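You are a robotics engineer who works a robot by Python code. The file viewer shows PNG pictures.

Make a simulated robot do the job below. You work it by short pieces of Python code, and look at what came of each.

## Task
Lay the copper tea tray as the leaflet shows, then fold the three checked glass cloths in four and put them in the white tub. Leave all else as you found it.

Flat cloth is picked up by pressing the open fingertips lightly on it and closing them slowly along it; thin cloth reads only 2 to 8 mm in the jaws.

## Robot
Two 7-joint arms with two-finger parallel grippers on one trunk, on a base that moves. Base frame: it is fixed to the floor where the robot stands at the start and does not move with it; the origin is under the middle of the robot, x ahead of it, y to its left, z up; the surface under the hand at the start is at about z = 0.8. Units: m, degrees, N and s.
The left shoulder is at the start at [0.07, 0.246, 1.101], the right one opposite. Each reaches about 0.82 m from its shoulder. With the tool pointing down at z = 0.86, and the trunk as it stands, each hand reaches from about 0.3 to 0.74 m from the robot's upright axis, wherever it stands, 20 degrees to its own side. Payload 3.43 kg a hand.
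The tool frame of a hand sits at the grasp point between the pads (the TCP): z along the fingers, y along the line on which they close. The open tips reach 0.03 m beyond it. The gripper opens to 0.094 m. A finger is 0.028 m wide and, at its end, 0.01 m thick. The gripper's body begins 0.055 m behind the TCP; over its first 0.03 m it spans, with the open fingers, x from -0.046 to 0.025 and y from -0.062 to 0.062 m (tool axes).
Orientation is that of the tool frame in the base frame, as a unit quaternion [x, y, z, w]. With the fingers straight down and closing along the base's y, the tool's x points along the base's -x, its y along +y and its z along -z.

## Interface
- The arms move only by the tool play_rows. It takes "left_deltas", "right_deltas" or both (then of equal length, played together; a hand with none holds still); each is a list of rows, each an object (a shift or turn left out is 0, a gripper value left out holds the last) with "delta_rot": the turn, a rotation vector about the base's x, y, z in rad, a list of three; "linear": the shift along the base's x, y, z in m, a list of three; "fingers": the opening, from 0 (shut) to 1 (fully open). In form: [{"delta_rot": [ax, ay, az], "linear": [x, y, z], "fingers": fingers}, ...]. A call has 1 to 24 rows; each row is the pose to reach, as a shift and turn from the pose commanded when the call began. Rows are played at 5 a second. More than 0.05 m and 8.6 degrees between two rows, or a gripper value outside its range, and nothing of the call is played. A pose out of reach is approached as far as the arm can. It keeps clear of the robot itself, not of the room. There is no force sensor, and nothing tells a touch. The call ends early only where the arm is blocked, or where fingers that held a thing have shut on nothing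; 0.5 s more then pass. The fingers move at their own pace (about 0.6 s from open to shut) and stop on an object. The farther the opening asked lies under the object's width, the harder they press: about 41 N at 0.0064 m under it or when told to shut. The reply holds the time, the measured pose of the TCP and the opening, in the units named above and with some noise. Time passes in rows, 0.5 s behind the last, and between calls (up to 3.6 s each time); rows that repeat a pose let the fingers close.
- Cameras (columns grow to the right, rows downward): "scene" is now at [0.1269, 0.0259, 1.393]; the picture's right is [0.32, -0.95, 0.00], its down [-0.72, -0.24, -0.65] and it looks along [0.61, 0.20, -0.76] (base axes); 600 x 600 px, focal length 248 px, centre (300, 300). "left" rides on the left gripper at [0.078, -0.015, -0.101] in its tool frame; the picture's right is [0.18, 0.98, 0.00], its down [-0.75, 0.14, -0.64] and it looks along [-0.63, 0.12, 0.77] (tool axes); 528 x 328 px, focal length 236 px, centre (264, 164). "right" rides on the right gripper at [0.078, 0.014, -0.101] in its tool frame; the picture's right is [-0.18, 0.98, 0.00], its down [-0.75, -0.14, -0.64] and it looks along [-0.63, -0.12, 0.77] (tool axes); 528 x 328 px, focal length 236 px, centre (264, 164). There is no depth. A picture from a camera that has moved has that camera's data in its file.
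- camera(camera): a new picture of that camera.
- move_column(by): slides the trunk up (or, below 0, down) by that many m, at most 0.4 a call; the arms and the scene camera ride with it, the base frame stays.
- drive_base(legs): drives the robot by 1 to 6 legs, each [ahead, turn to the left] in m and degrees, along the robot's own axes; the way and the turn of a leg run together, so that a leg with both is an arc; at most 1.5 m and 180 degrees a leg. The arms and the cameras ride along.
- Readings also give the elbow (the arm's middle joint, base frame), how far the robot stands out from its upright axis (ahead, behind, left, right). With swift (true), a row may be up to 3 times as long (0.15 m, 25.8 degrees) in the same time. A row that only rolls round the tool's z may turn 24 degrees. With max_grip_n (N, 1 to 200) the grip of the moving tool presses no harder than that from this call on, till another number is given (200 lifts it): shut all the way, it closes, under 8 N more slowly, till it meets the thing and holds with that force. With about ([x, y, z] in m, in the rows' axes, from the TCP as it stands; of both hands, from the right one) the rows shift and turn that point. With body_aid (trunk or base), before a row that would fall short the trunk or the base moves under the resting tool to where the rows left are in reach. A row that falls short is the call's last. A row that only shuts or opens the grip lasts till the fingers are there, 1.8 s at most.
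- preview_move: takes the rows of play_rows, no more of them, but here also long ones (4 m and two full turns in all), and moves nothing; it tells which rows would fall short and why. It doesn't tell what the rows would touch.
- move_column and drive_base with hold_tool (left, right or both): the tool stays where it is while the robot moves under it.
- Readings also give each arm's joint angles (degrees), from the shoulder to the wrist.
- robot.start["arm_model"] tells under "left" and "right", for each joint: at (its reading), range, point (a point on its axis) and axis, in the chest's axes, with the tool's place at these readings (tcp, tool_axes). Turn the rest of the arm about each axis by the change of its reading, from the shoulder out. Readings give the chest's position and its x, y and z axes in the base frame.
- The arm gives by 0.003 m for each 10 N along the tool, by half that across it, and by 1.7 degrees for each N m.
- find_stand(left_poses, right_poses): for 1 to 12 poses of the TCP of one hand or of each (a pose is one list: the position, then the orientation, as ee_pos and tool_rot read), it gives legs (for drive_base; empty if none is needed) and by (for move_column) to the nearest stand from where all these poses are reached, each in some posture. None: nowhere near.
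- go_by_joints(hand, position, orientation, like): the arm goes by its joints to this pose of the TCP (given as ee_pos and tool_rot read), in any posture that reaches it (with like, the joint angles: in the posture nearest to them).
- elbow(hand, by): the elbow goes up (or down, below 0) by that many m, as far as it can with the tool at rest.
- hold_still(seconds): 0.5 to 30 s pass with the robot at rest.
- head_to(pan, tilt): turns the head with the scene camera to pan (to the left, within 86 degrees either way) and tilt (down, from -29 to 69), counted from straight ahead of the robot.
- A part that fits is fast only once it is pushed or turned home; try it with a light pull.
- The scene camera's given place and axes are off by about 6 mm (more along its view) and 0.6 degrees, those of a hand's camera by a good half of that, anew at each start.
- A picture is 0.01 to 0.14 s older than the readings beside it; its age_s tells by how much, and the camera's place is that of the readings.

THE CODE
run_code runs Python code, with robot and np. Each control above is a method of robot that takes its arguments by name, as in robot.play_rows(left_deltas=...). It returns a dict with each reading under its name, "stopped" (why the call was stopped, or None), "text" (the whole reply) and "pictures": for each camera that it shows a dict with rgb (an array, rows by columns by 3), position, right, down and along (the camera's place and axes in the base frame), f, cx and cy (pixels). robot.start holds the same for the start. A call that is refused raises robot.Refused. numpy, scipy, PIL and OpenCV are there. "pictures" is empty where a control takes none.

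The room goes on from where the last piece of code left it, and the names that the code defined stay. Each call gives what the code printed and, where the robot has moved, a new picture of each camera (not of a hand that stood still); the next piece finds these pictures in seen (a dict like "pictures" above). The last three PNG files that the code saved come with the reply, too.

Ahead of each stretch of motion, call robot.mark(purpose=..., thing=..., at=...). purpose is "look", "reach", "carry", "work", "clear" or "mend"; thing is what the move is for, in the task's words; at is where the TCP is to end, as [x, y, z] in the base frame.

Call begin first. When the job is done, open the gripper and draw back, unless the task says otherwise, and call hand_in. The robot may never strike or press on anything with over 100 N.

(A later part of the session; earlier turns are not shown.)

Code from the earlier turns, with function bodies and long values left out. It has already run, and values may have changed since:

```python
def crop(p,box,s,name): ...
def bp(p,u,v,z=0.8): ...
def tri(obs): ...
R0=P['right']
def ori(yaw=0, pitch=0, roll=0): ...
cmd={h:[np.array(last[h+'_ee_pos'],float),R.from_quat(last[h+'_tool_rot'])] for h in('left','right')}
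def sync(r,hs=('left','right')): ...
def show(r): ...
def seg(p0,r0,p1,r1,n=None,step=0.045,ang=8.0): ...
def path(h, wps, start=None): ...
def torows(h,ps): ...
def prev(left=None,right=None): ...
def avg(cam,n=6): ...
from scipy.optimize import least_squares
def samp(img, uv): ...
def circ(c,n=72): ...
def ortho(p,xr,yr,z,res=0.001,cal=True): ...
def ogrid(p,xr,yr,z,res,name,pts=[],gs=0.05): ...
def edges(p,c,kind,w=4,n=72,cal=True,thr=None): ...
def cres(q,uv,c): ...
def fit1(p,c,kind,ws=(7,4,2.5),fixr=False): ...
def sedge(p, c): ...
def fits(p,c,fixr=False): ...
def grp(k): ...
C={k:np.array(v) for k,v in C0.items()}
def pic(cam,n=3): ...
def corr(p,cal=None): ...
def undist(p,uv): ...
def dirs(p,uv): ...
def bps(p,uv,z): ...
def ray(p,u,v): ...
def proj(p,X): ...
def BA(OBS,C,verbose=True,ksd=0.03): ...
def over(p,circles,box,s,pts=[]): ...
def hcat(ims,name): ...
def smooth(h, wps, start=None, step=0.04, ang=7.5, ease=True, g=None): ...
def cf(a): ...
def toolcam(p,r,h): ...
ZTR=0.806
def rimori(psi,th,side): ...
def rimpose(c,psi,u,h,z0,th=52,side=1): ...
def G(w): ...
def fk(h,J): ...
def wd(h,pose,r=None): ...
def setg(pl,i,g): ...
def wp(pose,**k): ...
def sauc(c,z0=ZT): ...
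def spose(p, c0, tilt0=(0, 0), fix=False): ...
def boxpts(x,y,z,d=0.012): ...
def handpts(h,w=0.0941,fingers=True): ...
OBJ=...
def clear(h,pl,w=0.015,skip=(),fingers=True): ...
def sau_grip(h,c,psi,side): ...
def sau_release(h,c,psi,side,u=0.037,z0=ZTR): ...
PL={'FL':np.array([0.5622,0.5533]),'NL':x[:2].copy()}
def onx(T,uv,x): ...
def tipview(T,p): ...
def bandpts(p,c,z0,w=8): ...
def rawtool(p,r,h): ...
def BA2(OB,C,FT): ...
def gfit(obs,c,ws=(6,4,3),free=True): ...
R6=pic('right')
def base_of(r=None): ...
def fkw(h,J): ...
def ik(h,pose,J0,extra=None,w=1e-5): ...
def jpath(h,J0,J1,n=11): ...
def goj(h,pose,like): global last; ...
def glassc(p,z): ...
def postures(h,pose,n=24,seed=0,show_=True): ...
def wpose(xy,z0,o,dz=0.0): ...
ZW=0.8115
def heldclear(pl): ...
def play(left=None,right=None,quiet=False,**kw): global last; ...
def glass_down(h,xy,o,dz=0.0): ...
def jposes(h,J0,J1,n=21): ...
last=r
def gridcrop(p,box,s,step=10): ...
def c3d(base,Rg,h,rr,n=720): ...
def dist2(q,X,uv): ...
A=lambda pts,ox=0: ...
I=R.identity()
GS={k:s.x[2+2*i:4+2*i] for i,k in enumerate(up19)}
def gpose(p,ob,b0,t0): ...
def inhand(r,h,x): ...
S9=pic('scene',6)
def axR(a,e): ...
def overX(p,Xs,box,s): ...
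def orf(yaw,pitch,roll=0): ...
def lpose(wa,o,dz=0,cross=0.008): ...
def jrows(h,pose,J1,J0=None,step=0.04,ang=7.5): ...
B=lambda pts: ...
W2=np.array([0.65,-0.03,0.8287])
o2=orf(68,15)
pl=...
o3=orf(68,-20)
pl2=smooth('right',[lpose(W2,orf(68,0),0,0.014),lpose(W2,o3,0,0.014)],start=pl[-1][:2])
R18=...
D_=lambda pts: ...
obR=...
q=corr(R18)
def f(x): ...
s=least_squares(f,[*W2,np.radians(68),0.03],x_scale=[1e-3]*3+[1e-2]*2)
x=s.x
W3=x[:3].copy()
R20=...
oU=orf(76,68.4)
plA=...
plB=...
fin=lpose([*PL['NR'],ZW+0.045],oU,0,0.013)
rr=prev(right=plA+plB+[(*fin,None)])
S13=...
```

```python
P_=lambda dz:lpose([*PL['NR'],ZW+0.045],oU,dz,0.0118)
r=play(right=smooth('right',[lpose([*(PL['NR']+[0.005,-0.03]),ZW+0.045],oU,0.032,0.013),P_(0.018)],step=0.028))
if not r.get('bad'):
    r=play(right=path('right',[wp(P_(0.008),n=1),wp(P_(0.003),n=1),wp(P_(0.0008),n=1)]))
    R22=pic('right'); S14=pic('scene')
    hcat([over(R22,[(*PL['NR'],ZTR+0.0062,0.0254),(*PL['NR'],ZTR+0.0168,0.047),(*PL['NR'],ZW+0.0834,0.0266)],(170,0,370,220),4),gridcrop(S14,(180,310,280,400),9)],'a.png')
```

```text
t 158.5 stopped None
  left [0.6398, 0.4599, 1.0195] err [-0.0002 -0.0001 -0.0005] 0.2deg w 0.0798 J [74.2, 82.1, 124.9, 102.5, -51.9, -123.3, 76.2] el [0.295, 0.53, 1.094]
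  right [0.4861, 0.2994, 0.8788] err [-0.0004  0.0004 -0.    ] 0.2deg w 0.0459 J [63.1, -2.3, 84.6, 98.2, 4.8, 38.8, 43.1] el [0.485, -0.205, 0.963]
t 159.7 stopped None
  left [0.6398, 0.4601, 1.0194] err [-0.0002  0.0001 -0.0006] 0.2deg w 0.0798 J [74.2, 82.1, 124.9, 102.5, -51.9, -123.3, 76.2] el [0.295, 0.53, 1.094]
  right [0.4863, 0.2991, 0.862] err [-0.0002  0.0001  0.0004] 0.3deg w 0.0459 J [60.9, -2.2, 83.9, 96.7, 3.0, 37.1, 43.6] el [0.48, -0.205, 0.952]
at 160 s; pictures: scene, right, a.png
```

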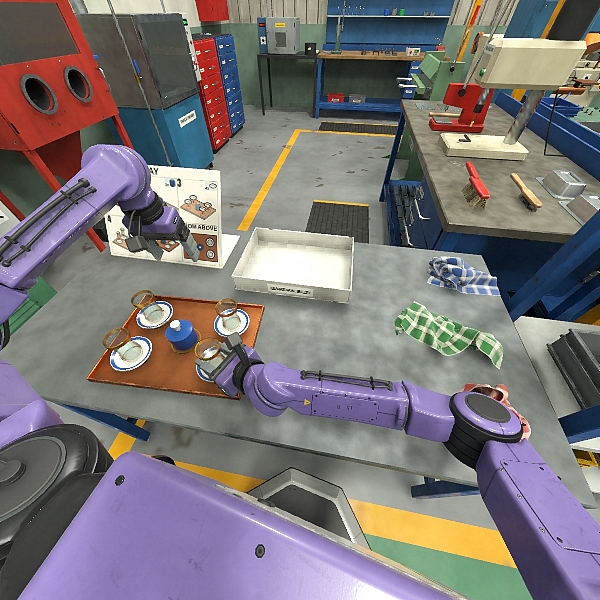

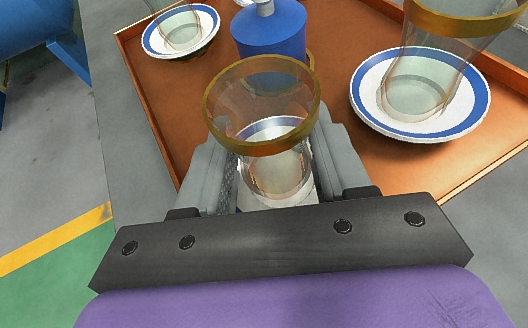

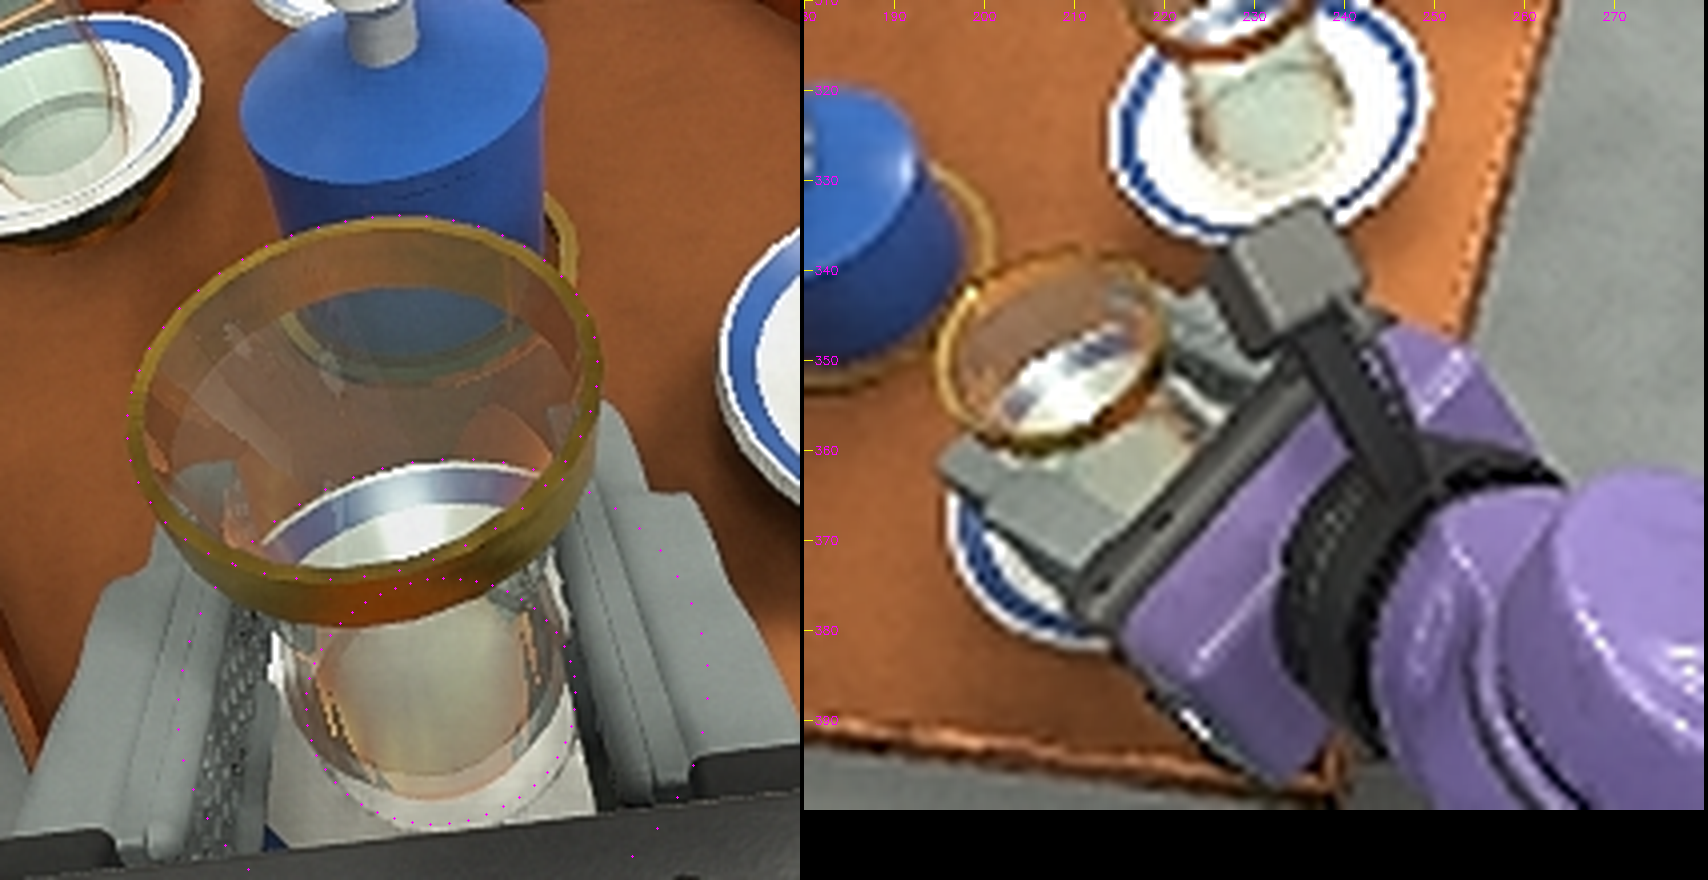

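```python
robot.mark(purpose='clear',thing='tea glass',at=[0.50,0.17,0.98])
r=play(right=path('right',[dict(g=G(0.06),n=1),dict(g=G(0.078),n=1)]),quiet=True)
OBJ['g3']=(*PL['NR'],0.028,0.894); t=oU.apply([0,0,1]); p0=cmd['right'][0].copy()
pl=smooth('right',[(p0-0.06*t+[0,0,0.005],oU),([0.49,0.17,0.96],orf(70,55))],step=0.035)
clear('right',pl,0.078); rr=prev(right=pl)
r=play(right=pl)
S15=pic('scene',5); R23=pic('right')
for k in PL: print(k,'ring',C['r'+k][:2],'saucer',spose(S15,[*PL[k],ZTR+0.001],fix=True)[0][:2],'glass',gfit([(S15,1)],[*PL[k],0.8905,0.0254],free=False))
crop(S15,(80,280,280,410),7,'a.png')
```

```text
right clear {'s3': (0.03, 0), 'g3': (0.011, 0)} wd 0.341 0.439 n 6
every row is in reach
t 162.6 stopped None
  left [0.6397, 0.46, 1.0195] err [-0.0003  0.     -0.0005] 0.2deg w 0.0798 J [74.2, 82.1, 124.9, 102.4, -51.8, -123.4, 76.3] el [0.295, 0.53, 1.094]
  right [0.4895, 0.1704, 0.9605] err [-0.0005  0.0004  0.0005] 0.2deg w 0.0781 J [83.7, 17.1, 89.5, 125.4, 27.1, 59.9, 36.7] el [0.514, -0.303, 1.064]
FL ring [0.5619 0.5509] saucer [0.5618 0.5527] glass (array([0.5622, 0.5547, 0.8905, 0.0254]), [36])
NL ring [0.4445 0.5256] saucer [0.4429 0.5269] glass (array([0.4448, 0.5258, 0.8905, 0.0254]), [45])
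NR ring [0.4906 0.3106] saucer [0.4889 0.3102] glass (array([0.4876, 0.3139, 0.8905, 0.0254]), [27])
FR ring [0.6081 0.3358] saucer [0.6074 0.334 ] glass (array([0.605 , 0.3325, 0.8905, 0.0254]), [41])
at 163 s; pictures: scene, right, a.png
```

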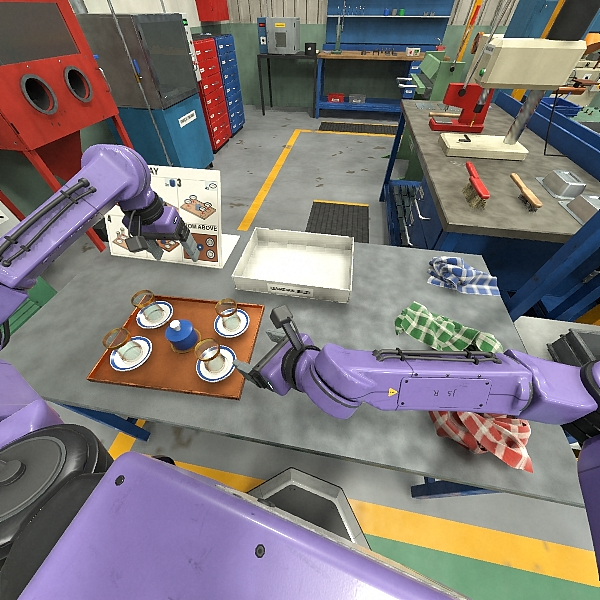

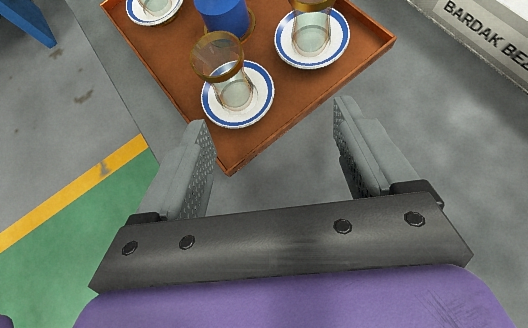

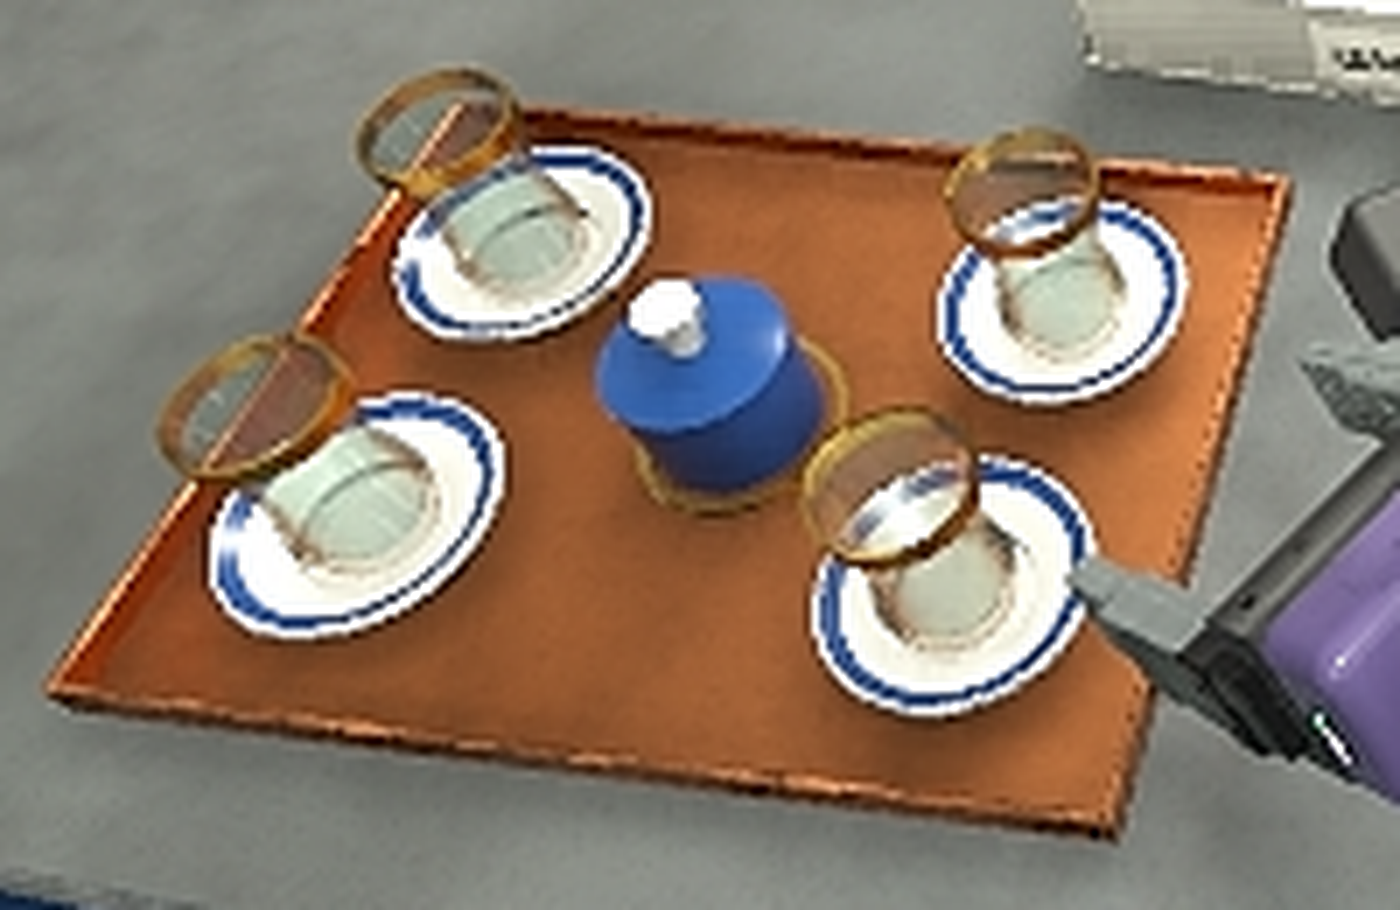

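```python
ogrid(S9,(0.42,0.70),(-0.45,-0.15),0.815,0.0003,'a.png')
ogrid(S15,(0.62,1.2),(-0.48,-0.05),0.815,0.0005,'b.png')
hcat([gridcrop(R6,(220,0,528,160),5,20)],'c.png')
```

```text
at 163 s; pictures: a.png, b.png, c.png
```

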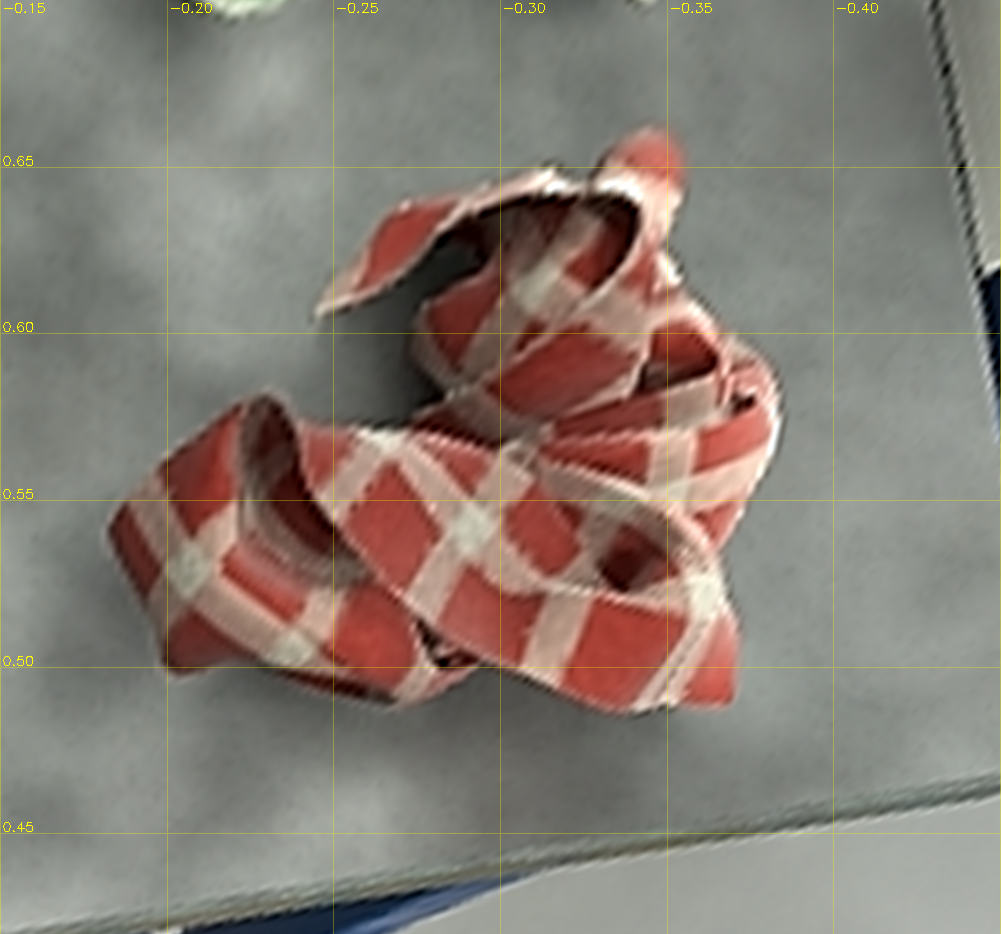

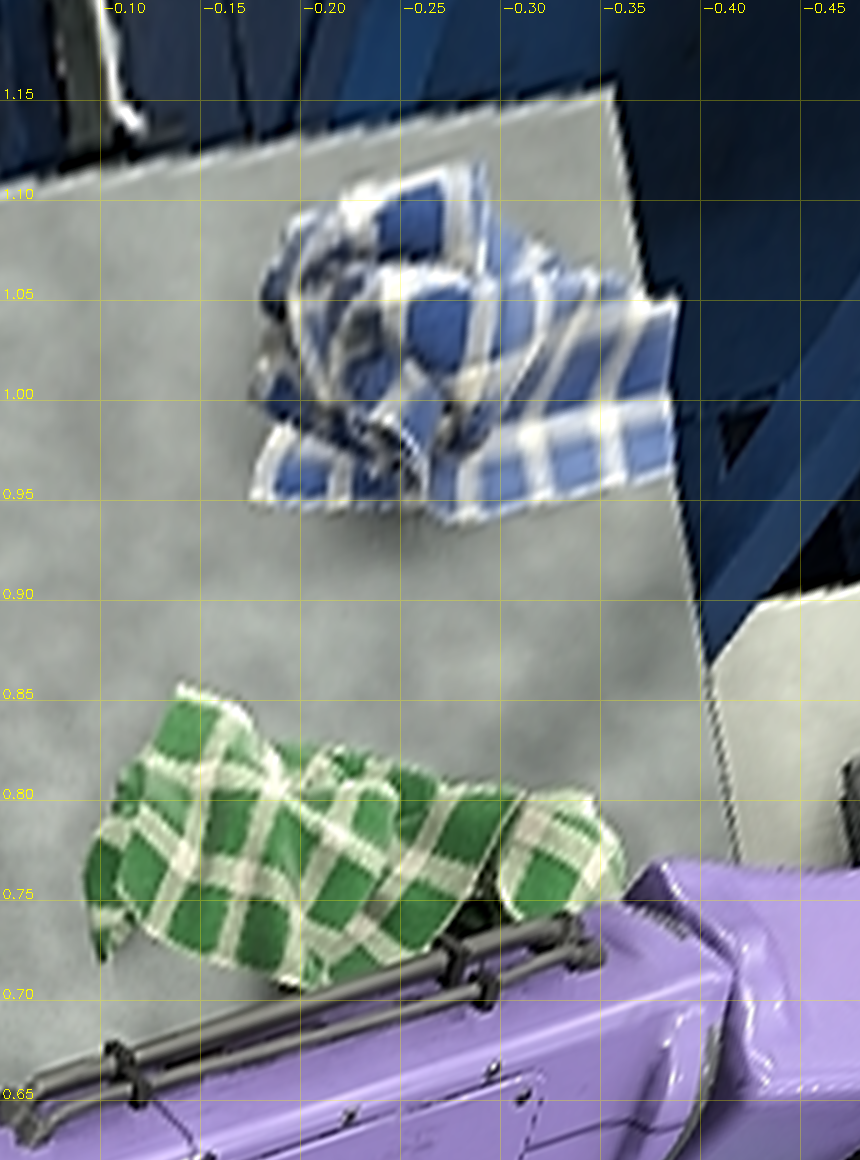

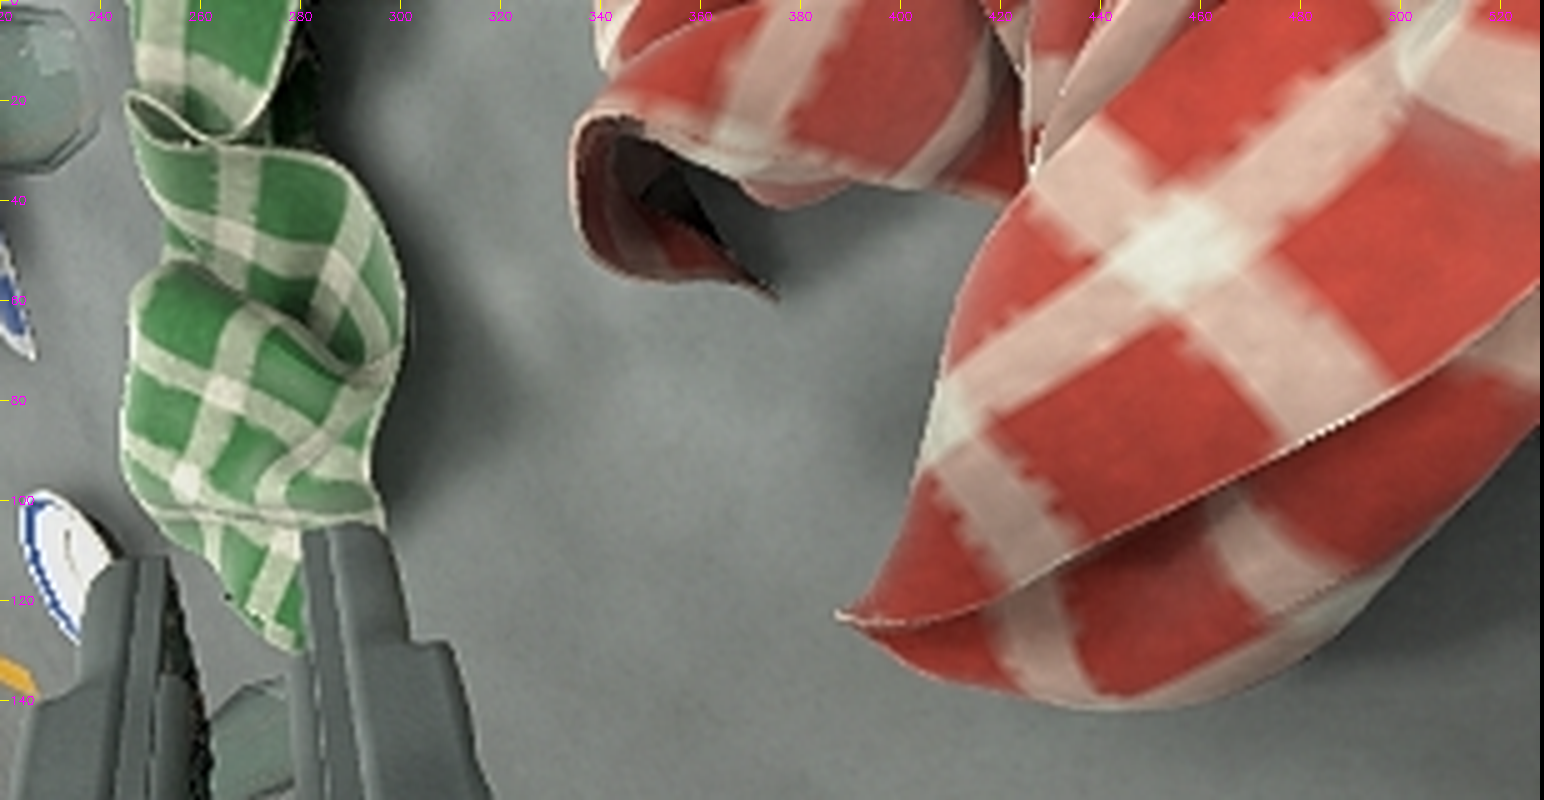

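```python
tgt=(np.array([0.555,-0.29,0.985]),ori(0,0))
for J0 in([135,50,45,115,-35,-85,50],[135,50,45,115,100,85,-140]):
    J,e=ik('right',tgt,J0,lambda J,pts:[2e-4*(J[2]-45)]); print(J.round(0),e,fkw('right',J)[2][3])
J,e=ik('right',tgt,[135,50,45,115,-35,-85,50],lambda J,pts:[2e-4*(J[2]-45)])
jpath('right',last['right_joint angles'],J); clear('right',jposes('right',last['right_joint angles'],J),0.078)
tg2=(np.array([0.58,-0.29,0.985]),orf(0,0))
J2,e=ik('right',tg2,[135,50,45,115,100,85,30],lambda J,pts:[2e-4*(J[2]-45)]);print(J2,e)
hcat([gridcrop(R0,(150,100,290,200),6),gridcrop(S13,(385,290,515,380),6)],'a.png')
```

```text
[ 146.   73.   45.  126.  -38. -108.   82.] 2.2747601131355255e-06 [ 0.307  -0.5162  1.1714]
[ 146.   73.   45.  126.   72.  108. -167.] 2.8229065402911626e-06 [ 0.307  -0.5162  1.1714]
   [0.4897 0.1703 0.9604] dir [ 0.2797  0.7687 -0.5752] el [ 0.5135 -0.3024  1.0639]
   [0.5212 0.1657 0.9918] dir [ 0.3097  0.8634 -0.3983] el [ 0.5084 -0.3299  1.0925]
   [0.5355 0.1519 1.0201] dir [ 0.2526  0.9303 -0.2661] el [ 0.4978 -0.3568  1.1194]
   [0.5367 0.1293 1.0385] dir [ 0.138   0.9676 -0.2113] el [ 0.4822 -0.3828  1.1434]
   [0.5311 0.0972 1.044 ] dir [ 0.0056  0.9693 -0.2457] el [ 0.4621 -0.4075  1.1636]
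   [0.5248 0.055  1.0372] dir [-0.1075  0.9273 -0.3587] el [ 0.4385 -0.4308  1.1791]
   [0.5224 0.0021 1.0222] dir [-0.1754  0.8344 -0.5226] el [ 0.4124 -0.4523  1.1892]
   [ 0.5257 -0.0611  1.0045] dir [-0.1883  0.688  -0.7008] el [ 0.385  -0.4719  1.1935]
   [ 0.5339 -0.133   0.9898] dir [-0.1518  0.4921 -0.8572] el [ 0.3575 -0.4892  1.1919]
   [ 0.5446 -0.2106  0.9824] dir [-0.0822  0.2572 -0.9629] el [ 0.3311 -0.504   1.1844]
   [ 0.555 -0.29   0.985] dir [-0.  0. -1.] el [ 0.307  -0.5162  1.1714]
right clear {} wd 0.338 0.341 n 21
[143.6918  67.7862  44.9395 120.8195  75.6939 104.4194  12.0686] 1.950485790228604e-06
at 163 s; pictures: a.png
```

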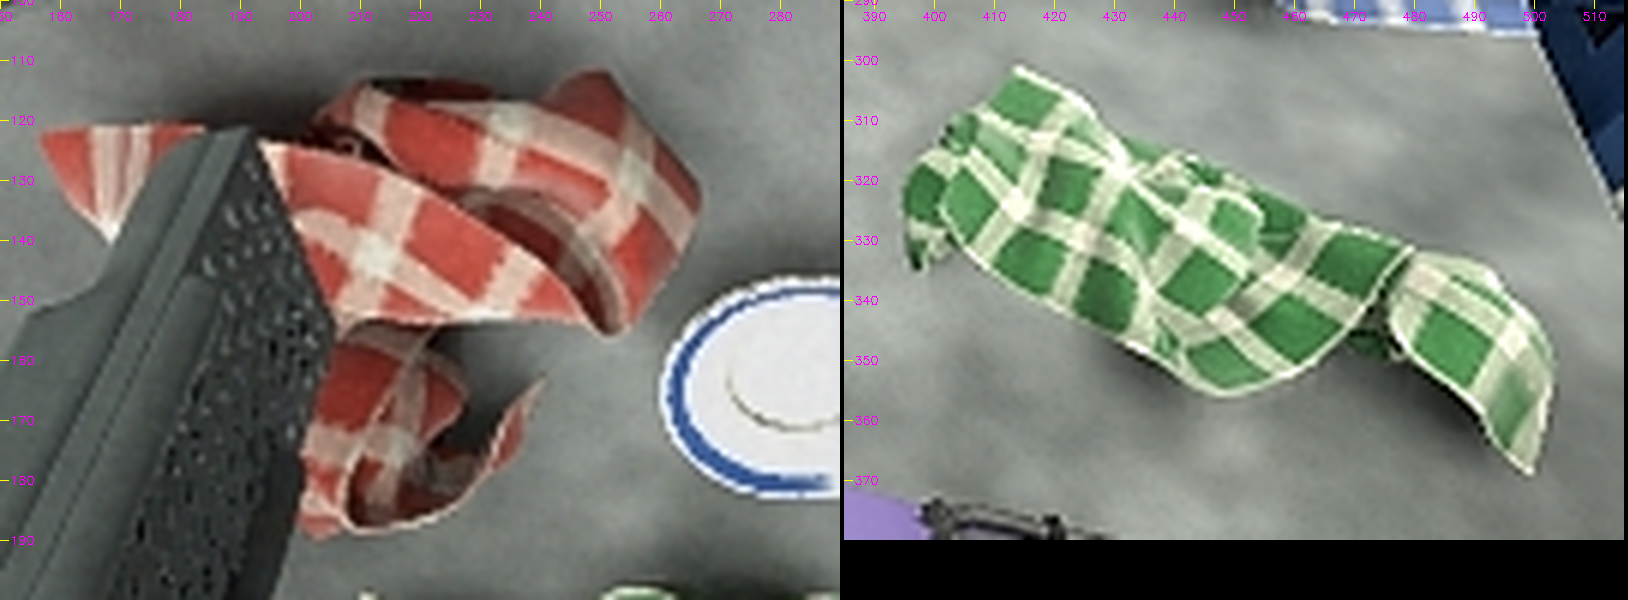

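```python
robot.mark(purpose='reach',thing='red glass cloth',at=[0.56,-0.29,0.97])
r=robot.move_column(by=0.10); last=r; sync(r); show(r)
r=robot.head_to(pan=-8,tilt=58); last=r; sync(r)
tgt=(np.array([0.585,-0.29,0.96]),ori(0,0))
J,e=ik('right',tgt,[135,50,45,115,-35,-85,50],lambda J,pts:[2e-4*(J[2]-40)]); print(J,e)
r=goj('right',tgt,J)
R24=pic('right',4); S16=pic('scene',4)
hcat([gridcrop(R24,(100,0,440,220),4.5,20)],'a.png')
```

```text
t 164.2 stopped None
  left [0.6394, 0.4603, 1.119] err [0. 0. 0.] 0.0deg w 0.0798 J [78.2, 82.5, 120.4, 102.5, -51.9, -122.3, 75.6] el [0.294, 0.53, 1.197]
  right [0.4901, 0.1698, 1.0596] err [0. 0. 0.] 0.0deg w 0.0781 J [83.3, 17.2, 89.7, 125.4, 27.0, 60.0, 36.3] el [0.513, -0.303, 1.162]
[127.966   66.1657  39.9605 121.0521 -60.6283 -83.4122  71.5618] 2.1715658620756906e-06
t 168.9 stopped None
  left [0.6397, 0.4603, 1.1195] err [0.0001 0.     0.0001] 0.0deg w 0.0798 J [78.6, 82.5, 120.1, 102.5, -51.9, -122.3, 75.6] el [0.294, 0.53, 1.198]
  right [0.5856, -0.2901, 0.9597] err [ 0.0006 -0.0001 -0.0003] 0.3deg w 0.0781 J [131.4, 64.1, 35.6, 121.0, -60.3, -80.6, 70.4] el [0.352, -0.499, 1.271]
at 169 s; pictures: scene, right, left, a.png
```

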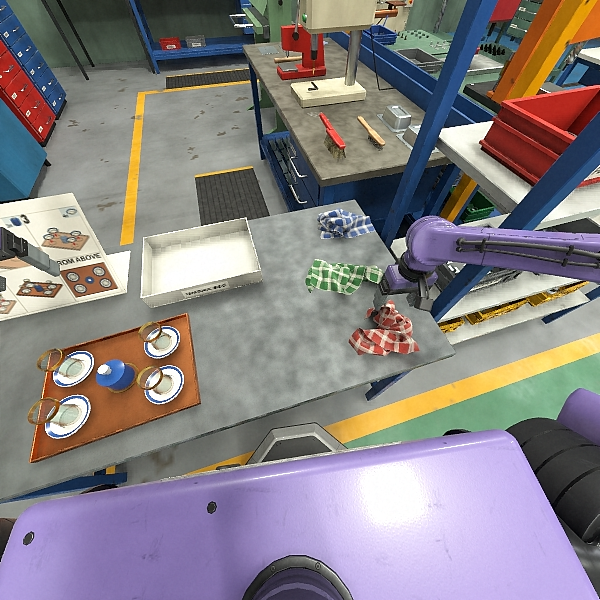

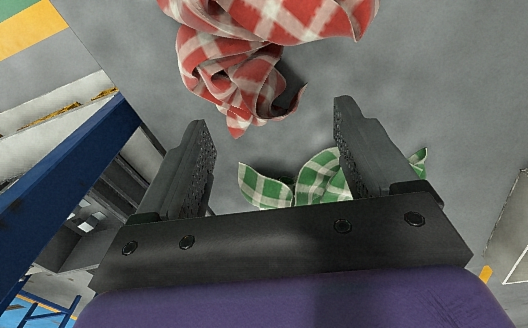

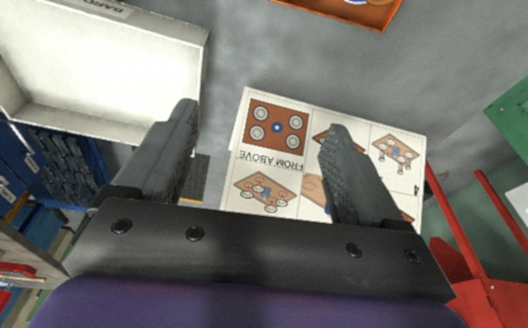

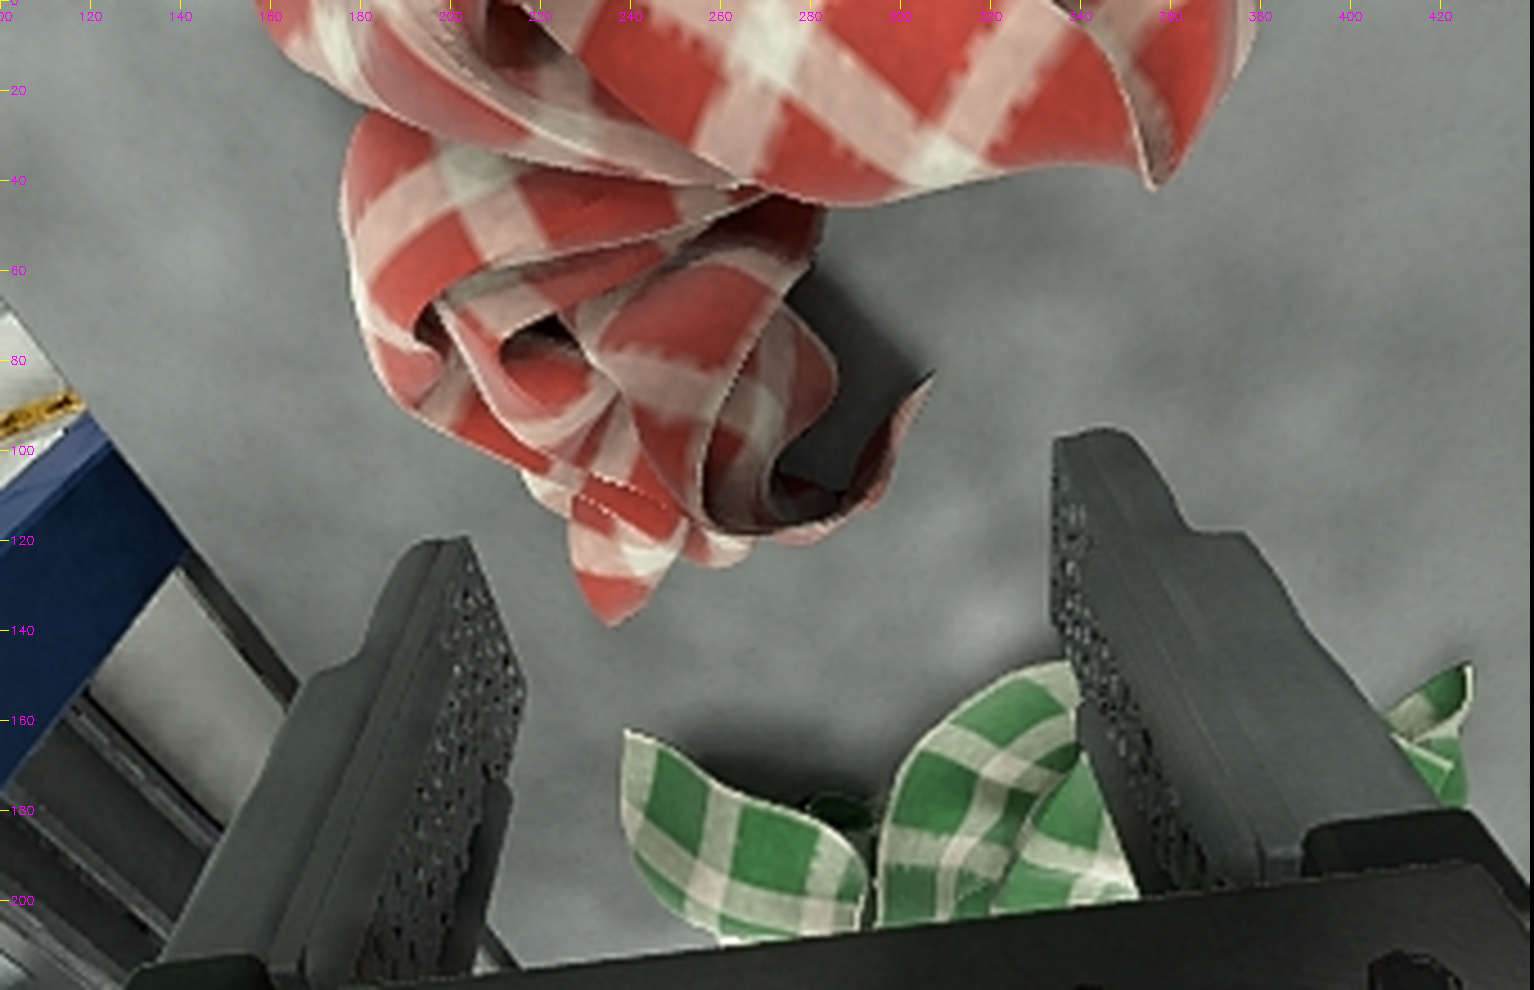

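```python
E=lambda pts,ox,oy,s:np.array(pts,float)/s+[ox,oy]
hcat([gridcrop(S9,(420,375,540,480),8),gridcrop(S16,(340,290,430,365),10)],'a.png')
hcat([gridcrop(R24,(240,50,330,130),10),gridcrop(R6,(325,0,430,80),8)],'b.png')
print('B',tri([(corr(R24),307.7,82.3),(corr(R6),375.5,60),(corr(R0),241,163)]))
print('post front',tri([(corr(S16),440,305),(corr(S9),570,470)]))
for u,v in((437,318),(545,208),(600,160),(395,240),(470,30)):
    print((u,v),[bp(corr(S16),u,v,z).round(2) for z in(0.0,0.4,0.8,1.1,1.3)])
```

```text
B (array([ 0.6123, -0.2519,  0.8024]), [0.0009646839602957679, 0.0012109698585205048, 0.0010295259402072605])
post front (array([ 0.3954, -0.165 ,  1.2025]), [0.03897457727923376, 0.03897457727923393])
(437, 318) [array([ 0.94, -1.02,  0.  ]), array([ 0.76, -0.75,  0.4 ]), array([ 0.59, -0.47,  0.8 ]), array([ 0.45, -0.27,  1.1 ]), array([ 0.37, -0.13,  1.3 ])]
(545, 208) [array([ 1.89, -2.48, -0.  ]), array([ 1.45, -1.81,  0.4 ]), array([ 1.02, -1.14,  0.8 ]), array([ 0.69, -0.63,  1.1 ]), array([ 0.48, -0.3 ,  1.3 ])]
(600, 160) [array([ 2.55, -3.59,  0.  ]), array([ 1.93, -2.62,  0.4 ]), array([ 1.32, -1.64,  0.8 ]), array([ 0.86, -0.91,  1.1 ]), array([ 0.55, -0.43,  1.3 ])]
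(395, 240) [array([ 1.68, -0.99,  0.  ]), array([ 1.3 , -0.72,  0.4 ]), array([ 0.92, -0.46,  0.8 ]), array([ 0.64, -0.26,  1.1 ]), array([ 0.45, -0.12,  1.3 ])]
(470, 30) [array([ 7.68, -4.78,  0.  ]), array([ 5.67, -3.48,  0.4 ]), array([ 3.66, -2.19,  0.8 ]), array([ 2.15, -1.21,  1.1 ]), array([ 1.15, -0.56,  1.3 ])]
at 169 s; pictures: a.png, b.png
```

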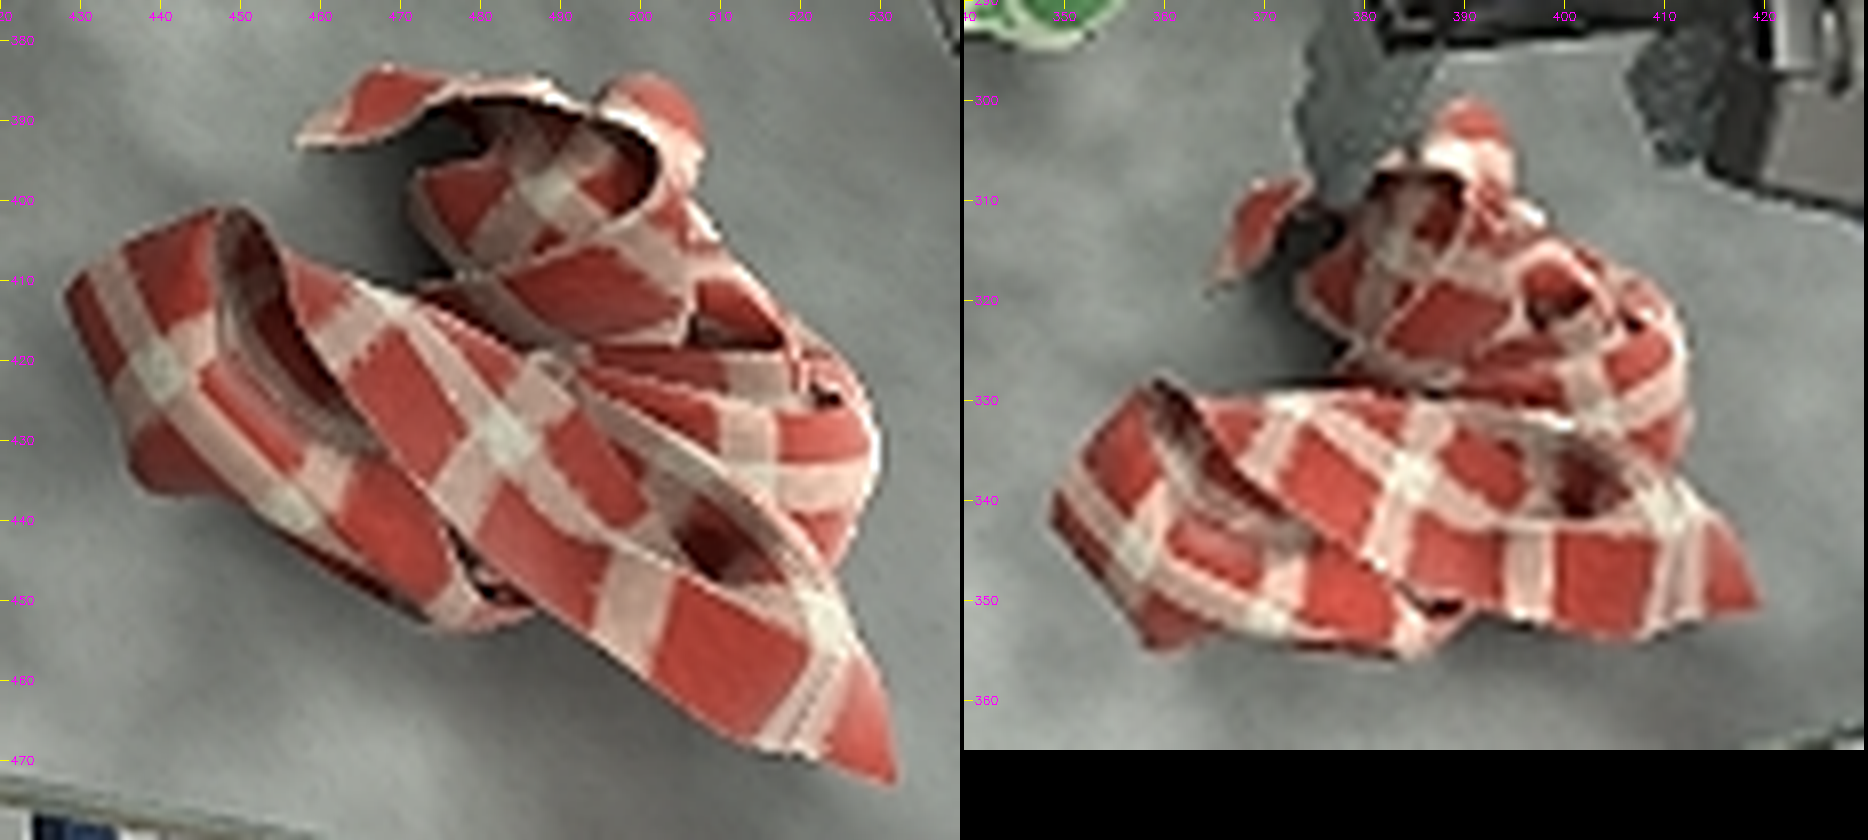

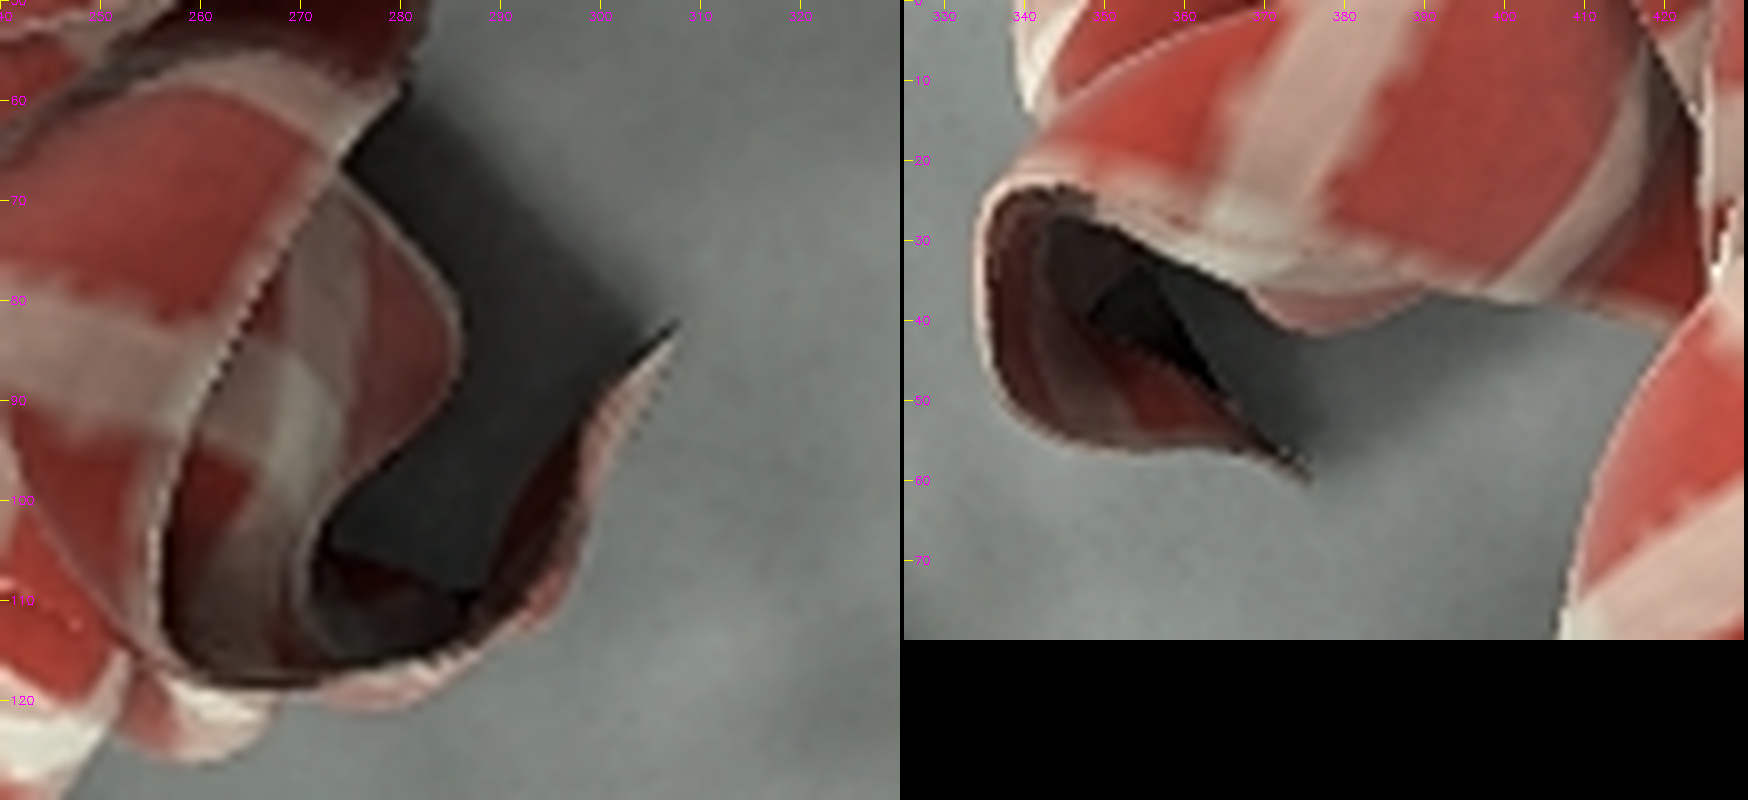

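```python
def curvetri(pa,ca,pb,cb,n=8):
    # match polyline ca in picture pa against polyline cb in picture pb by closest rays
    qa,qb=corr(pa),corr(pb); cb=np.array(cb,float); s=np.r_[0,np.cumsum(np.linalg.norm(np.diff(cb,axis=0),axis=1))]; t=np.linspace(0,s[-1],200)
    cbb=np.stack([np.interp(t,s,cb[:,0]),np.interp(t,s,cb[:,1])],1)
    for u in ca:
        res=[tri([(qa,*u),(qb,*v)]) for v in cbb]; i=int(np.argmin([r_[1][0] for r_ in res])); print('  ',u,res[i][0],round(res[i][1][0],4),cbb[i].round(0))
topR6=[(375.5,60),(370,56.5),(362,56),(352,56.5),(343,54.5),(337.5,50),(335,42),(334.5,32),(337,25)]
topR24=[(307.7,82.3),(301,89),(297.5,95),(297,102),(294,109),(288,113.5),(280,117),(268,118.5),(259,117)]
print('top');curvetri(R24,topR24,R6,topR6)
botR6=[(375.5,60),(368,52.5),(360,46),(352,42),(346,38)]
botR24=[(307.7,82.3),(300,90),(293,97),(290,103),(288,109)]
print('bottom',bps(corr(R24),botR24,0.803),bps(corr(R6),botR6,0.803))
```

```text
top
   (307.7, 82.3) [ 0.6149 -0.2504  0.7962] 0.0002 [376.  60.]
   (301, 89) [ 0.614  -0.2597  0.8127] 0.0 [368.  56.]
   (297.5, 95) [ 0.6132 -0.265   0.8278] 0.0 [360.  56.]
   (297, 102) [ 0.6172 -0.2666  0.835 ] 0.0 [352.  56.]
   (294, 109) [ 0.6199 -0.2707  0.8437] 0.0001 [344.  55.]
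   (288, 113.5) [ 0.6187 -0.2773  0.8532] 0.0 [339.  51.]
   (280, 117) [ 0.6183 -0.2854  0.8581] 0.0 [335.  43.]
   (268, 118.5) [ 0.6165 -0.2968  0.8606] 0.0 [335.  30.]
   (259, 117) [ 0.6079 -0.3034  0.8698] 0.0006 [337.  25.]
bottom [[ 0.6119 -0.251   0.803 ]
 [ 0.6192 -0.2602  0.803 ]
 [ 0.6261 -0.2688  0.803 ]
 [ 0.6329 -0.273   0.803 ]
 [ 0.6401 -0.2762  0.803 ]] [[ 0.611  -0.2532  0.803 ]
 [ 0.6204 -0.2598  0.803 ]
 [ 0.6306 -0.2655  0.803 ]
 [ 0.6408 -0.2688  0.803 ]
 [ 0.6488 -0.2724  0.803 ]]
at 169 s; pictures: none, as the robot has not moved
```

```python
def tip(T,o): return (np.array(T,float)-0.03*o.apply([0,0,1]),o)
b=np.array([0.79,-0.61,0]); lat=np.array([0.61,0.79,0]); Bc=np.array([0.612,-0.252,0.802])
oB=ori(-38,36); tB=oB.apply([0,0,1]); T=Bc+0.021*b-0.003*lat+[0,0,0.0095]
pl=setg(smooth('right',[tip(T-0.07*tB+[0,0,0.01],oB),tip(T-0.04*b+[0,0,0.015],oB)]),0,G(0.021))
pl2=smooth('right',[tip(T-0.02*b+[0,0,0.003],oB),tip(T,oB)],start=pl[-1][:2],step=0.015)
rr=prev(right=pl+pl2)
if 'every row' in rr['text']:
    robot.mark(purpose='reach',thing='corner of the red glass cloth',at=list(tip(T,oB)[0]))
    r=play(right=pl,max_grip_n=200); R25=pic('right')
    hcat([overX(R25,[Bc,[0.614,-0.2597,0.8127],[0.6132,-0.265,0.8278],[0.6172,-0.2666,0.835],[0.6261,-0.2688,0.803],[0.6306,-0.2655,0.803]],(150,0,390,220),5)],'a.png')
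```

```text
every row is in reach
t 171.4 stopped None
  left [0.6396, 0.4603, 1.1196] err [0.     0.     0.0002] 0.0deg w 0.0798 J [78.7, 82.5, 120.1, 102.4, -51.7, -122.6, 75.8] el [0.294, 0.53, 1.197]
  right [0.5816, -0.2316, 0.8514] err [0.0003 0.0003 0.0006] 0.2deg w 0.0207 J [108.7, 33.0, 33.1, 126.8, -110.3, -85.2, 171.2] el [0.476, -0.39, 1.252]
at 171 s; pictures: scene, right, a.png
```

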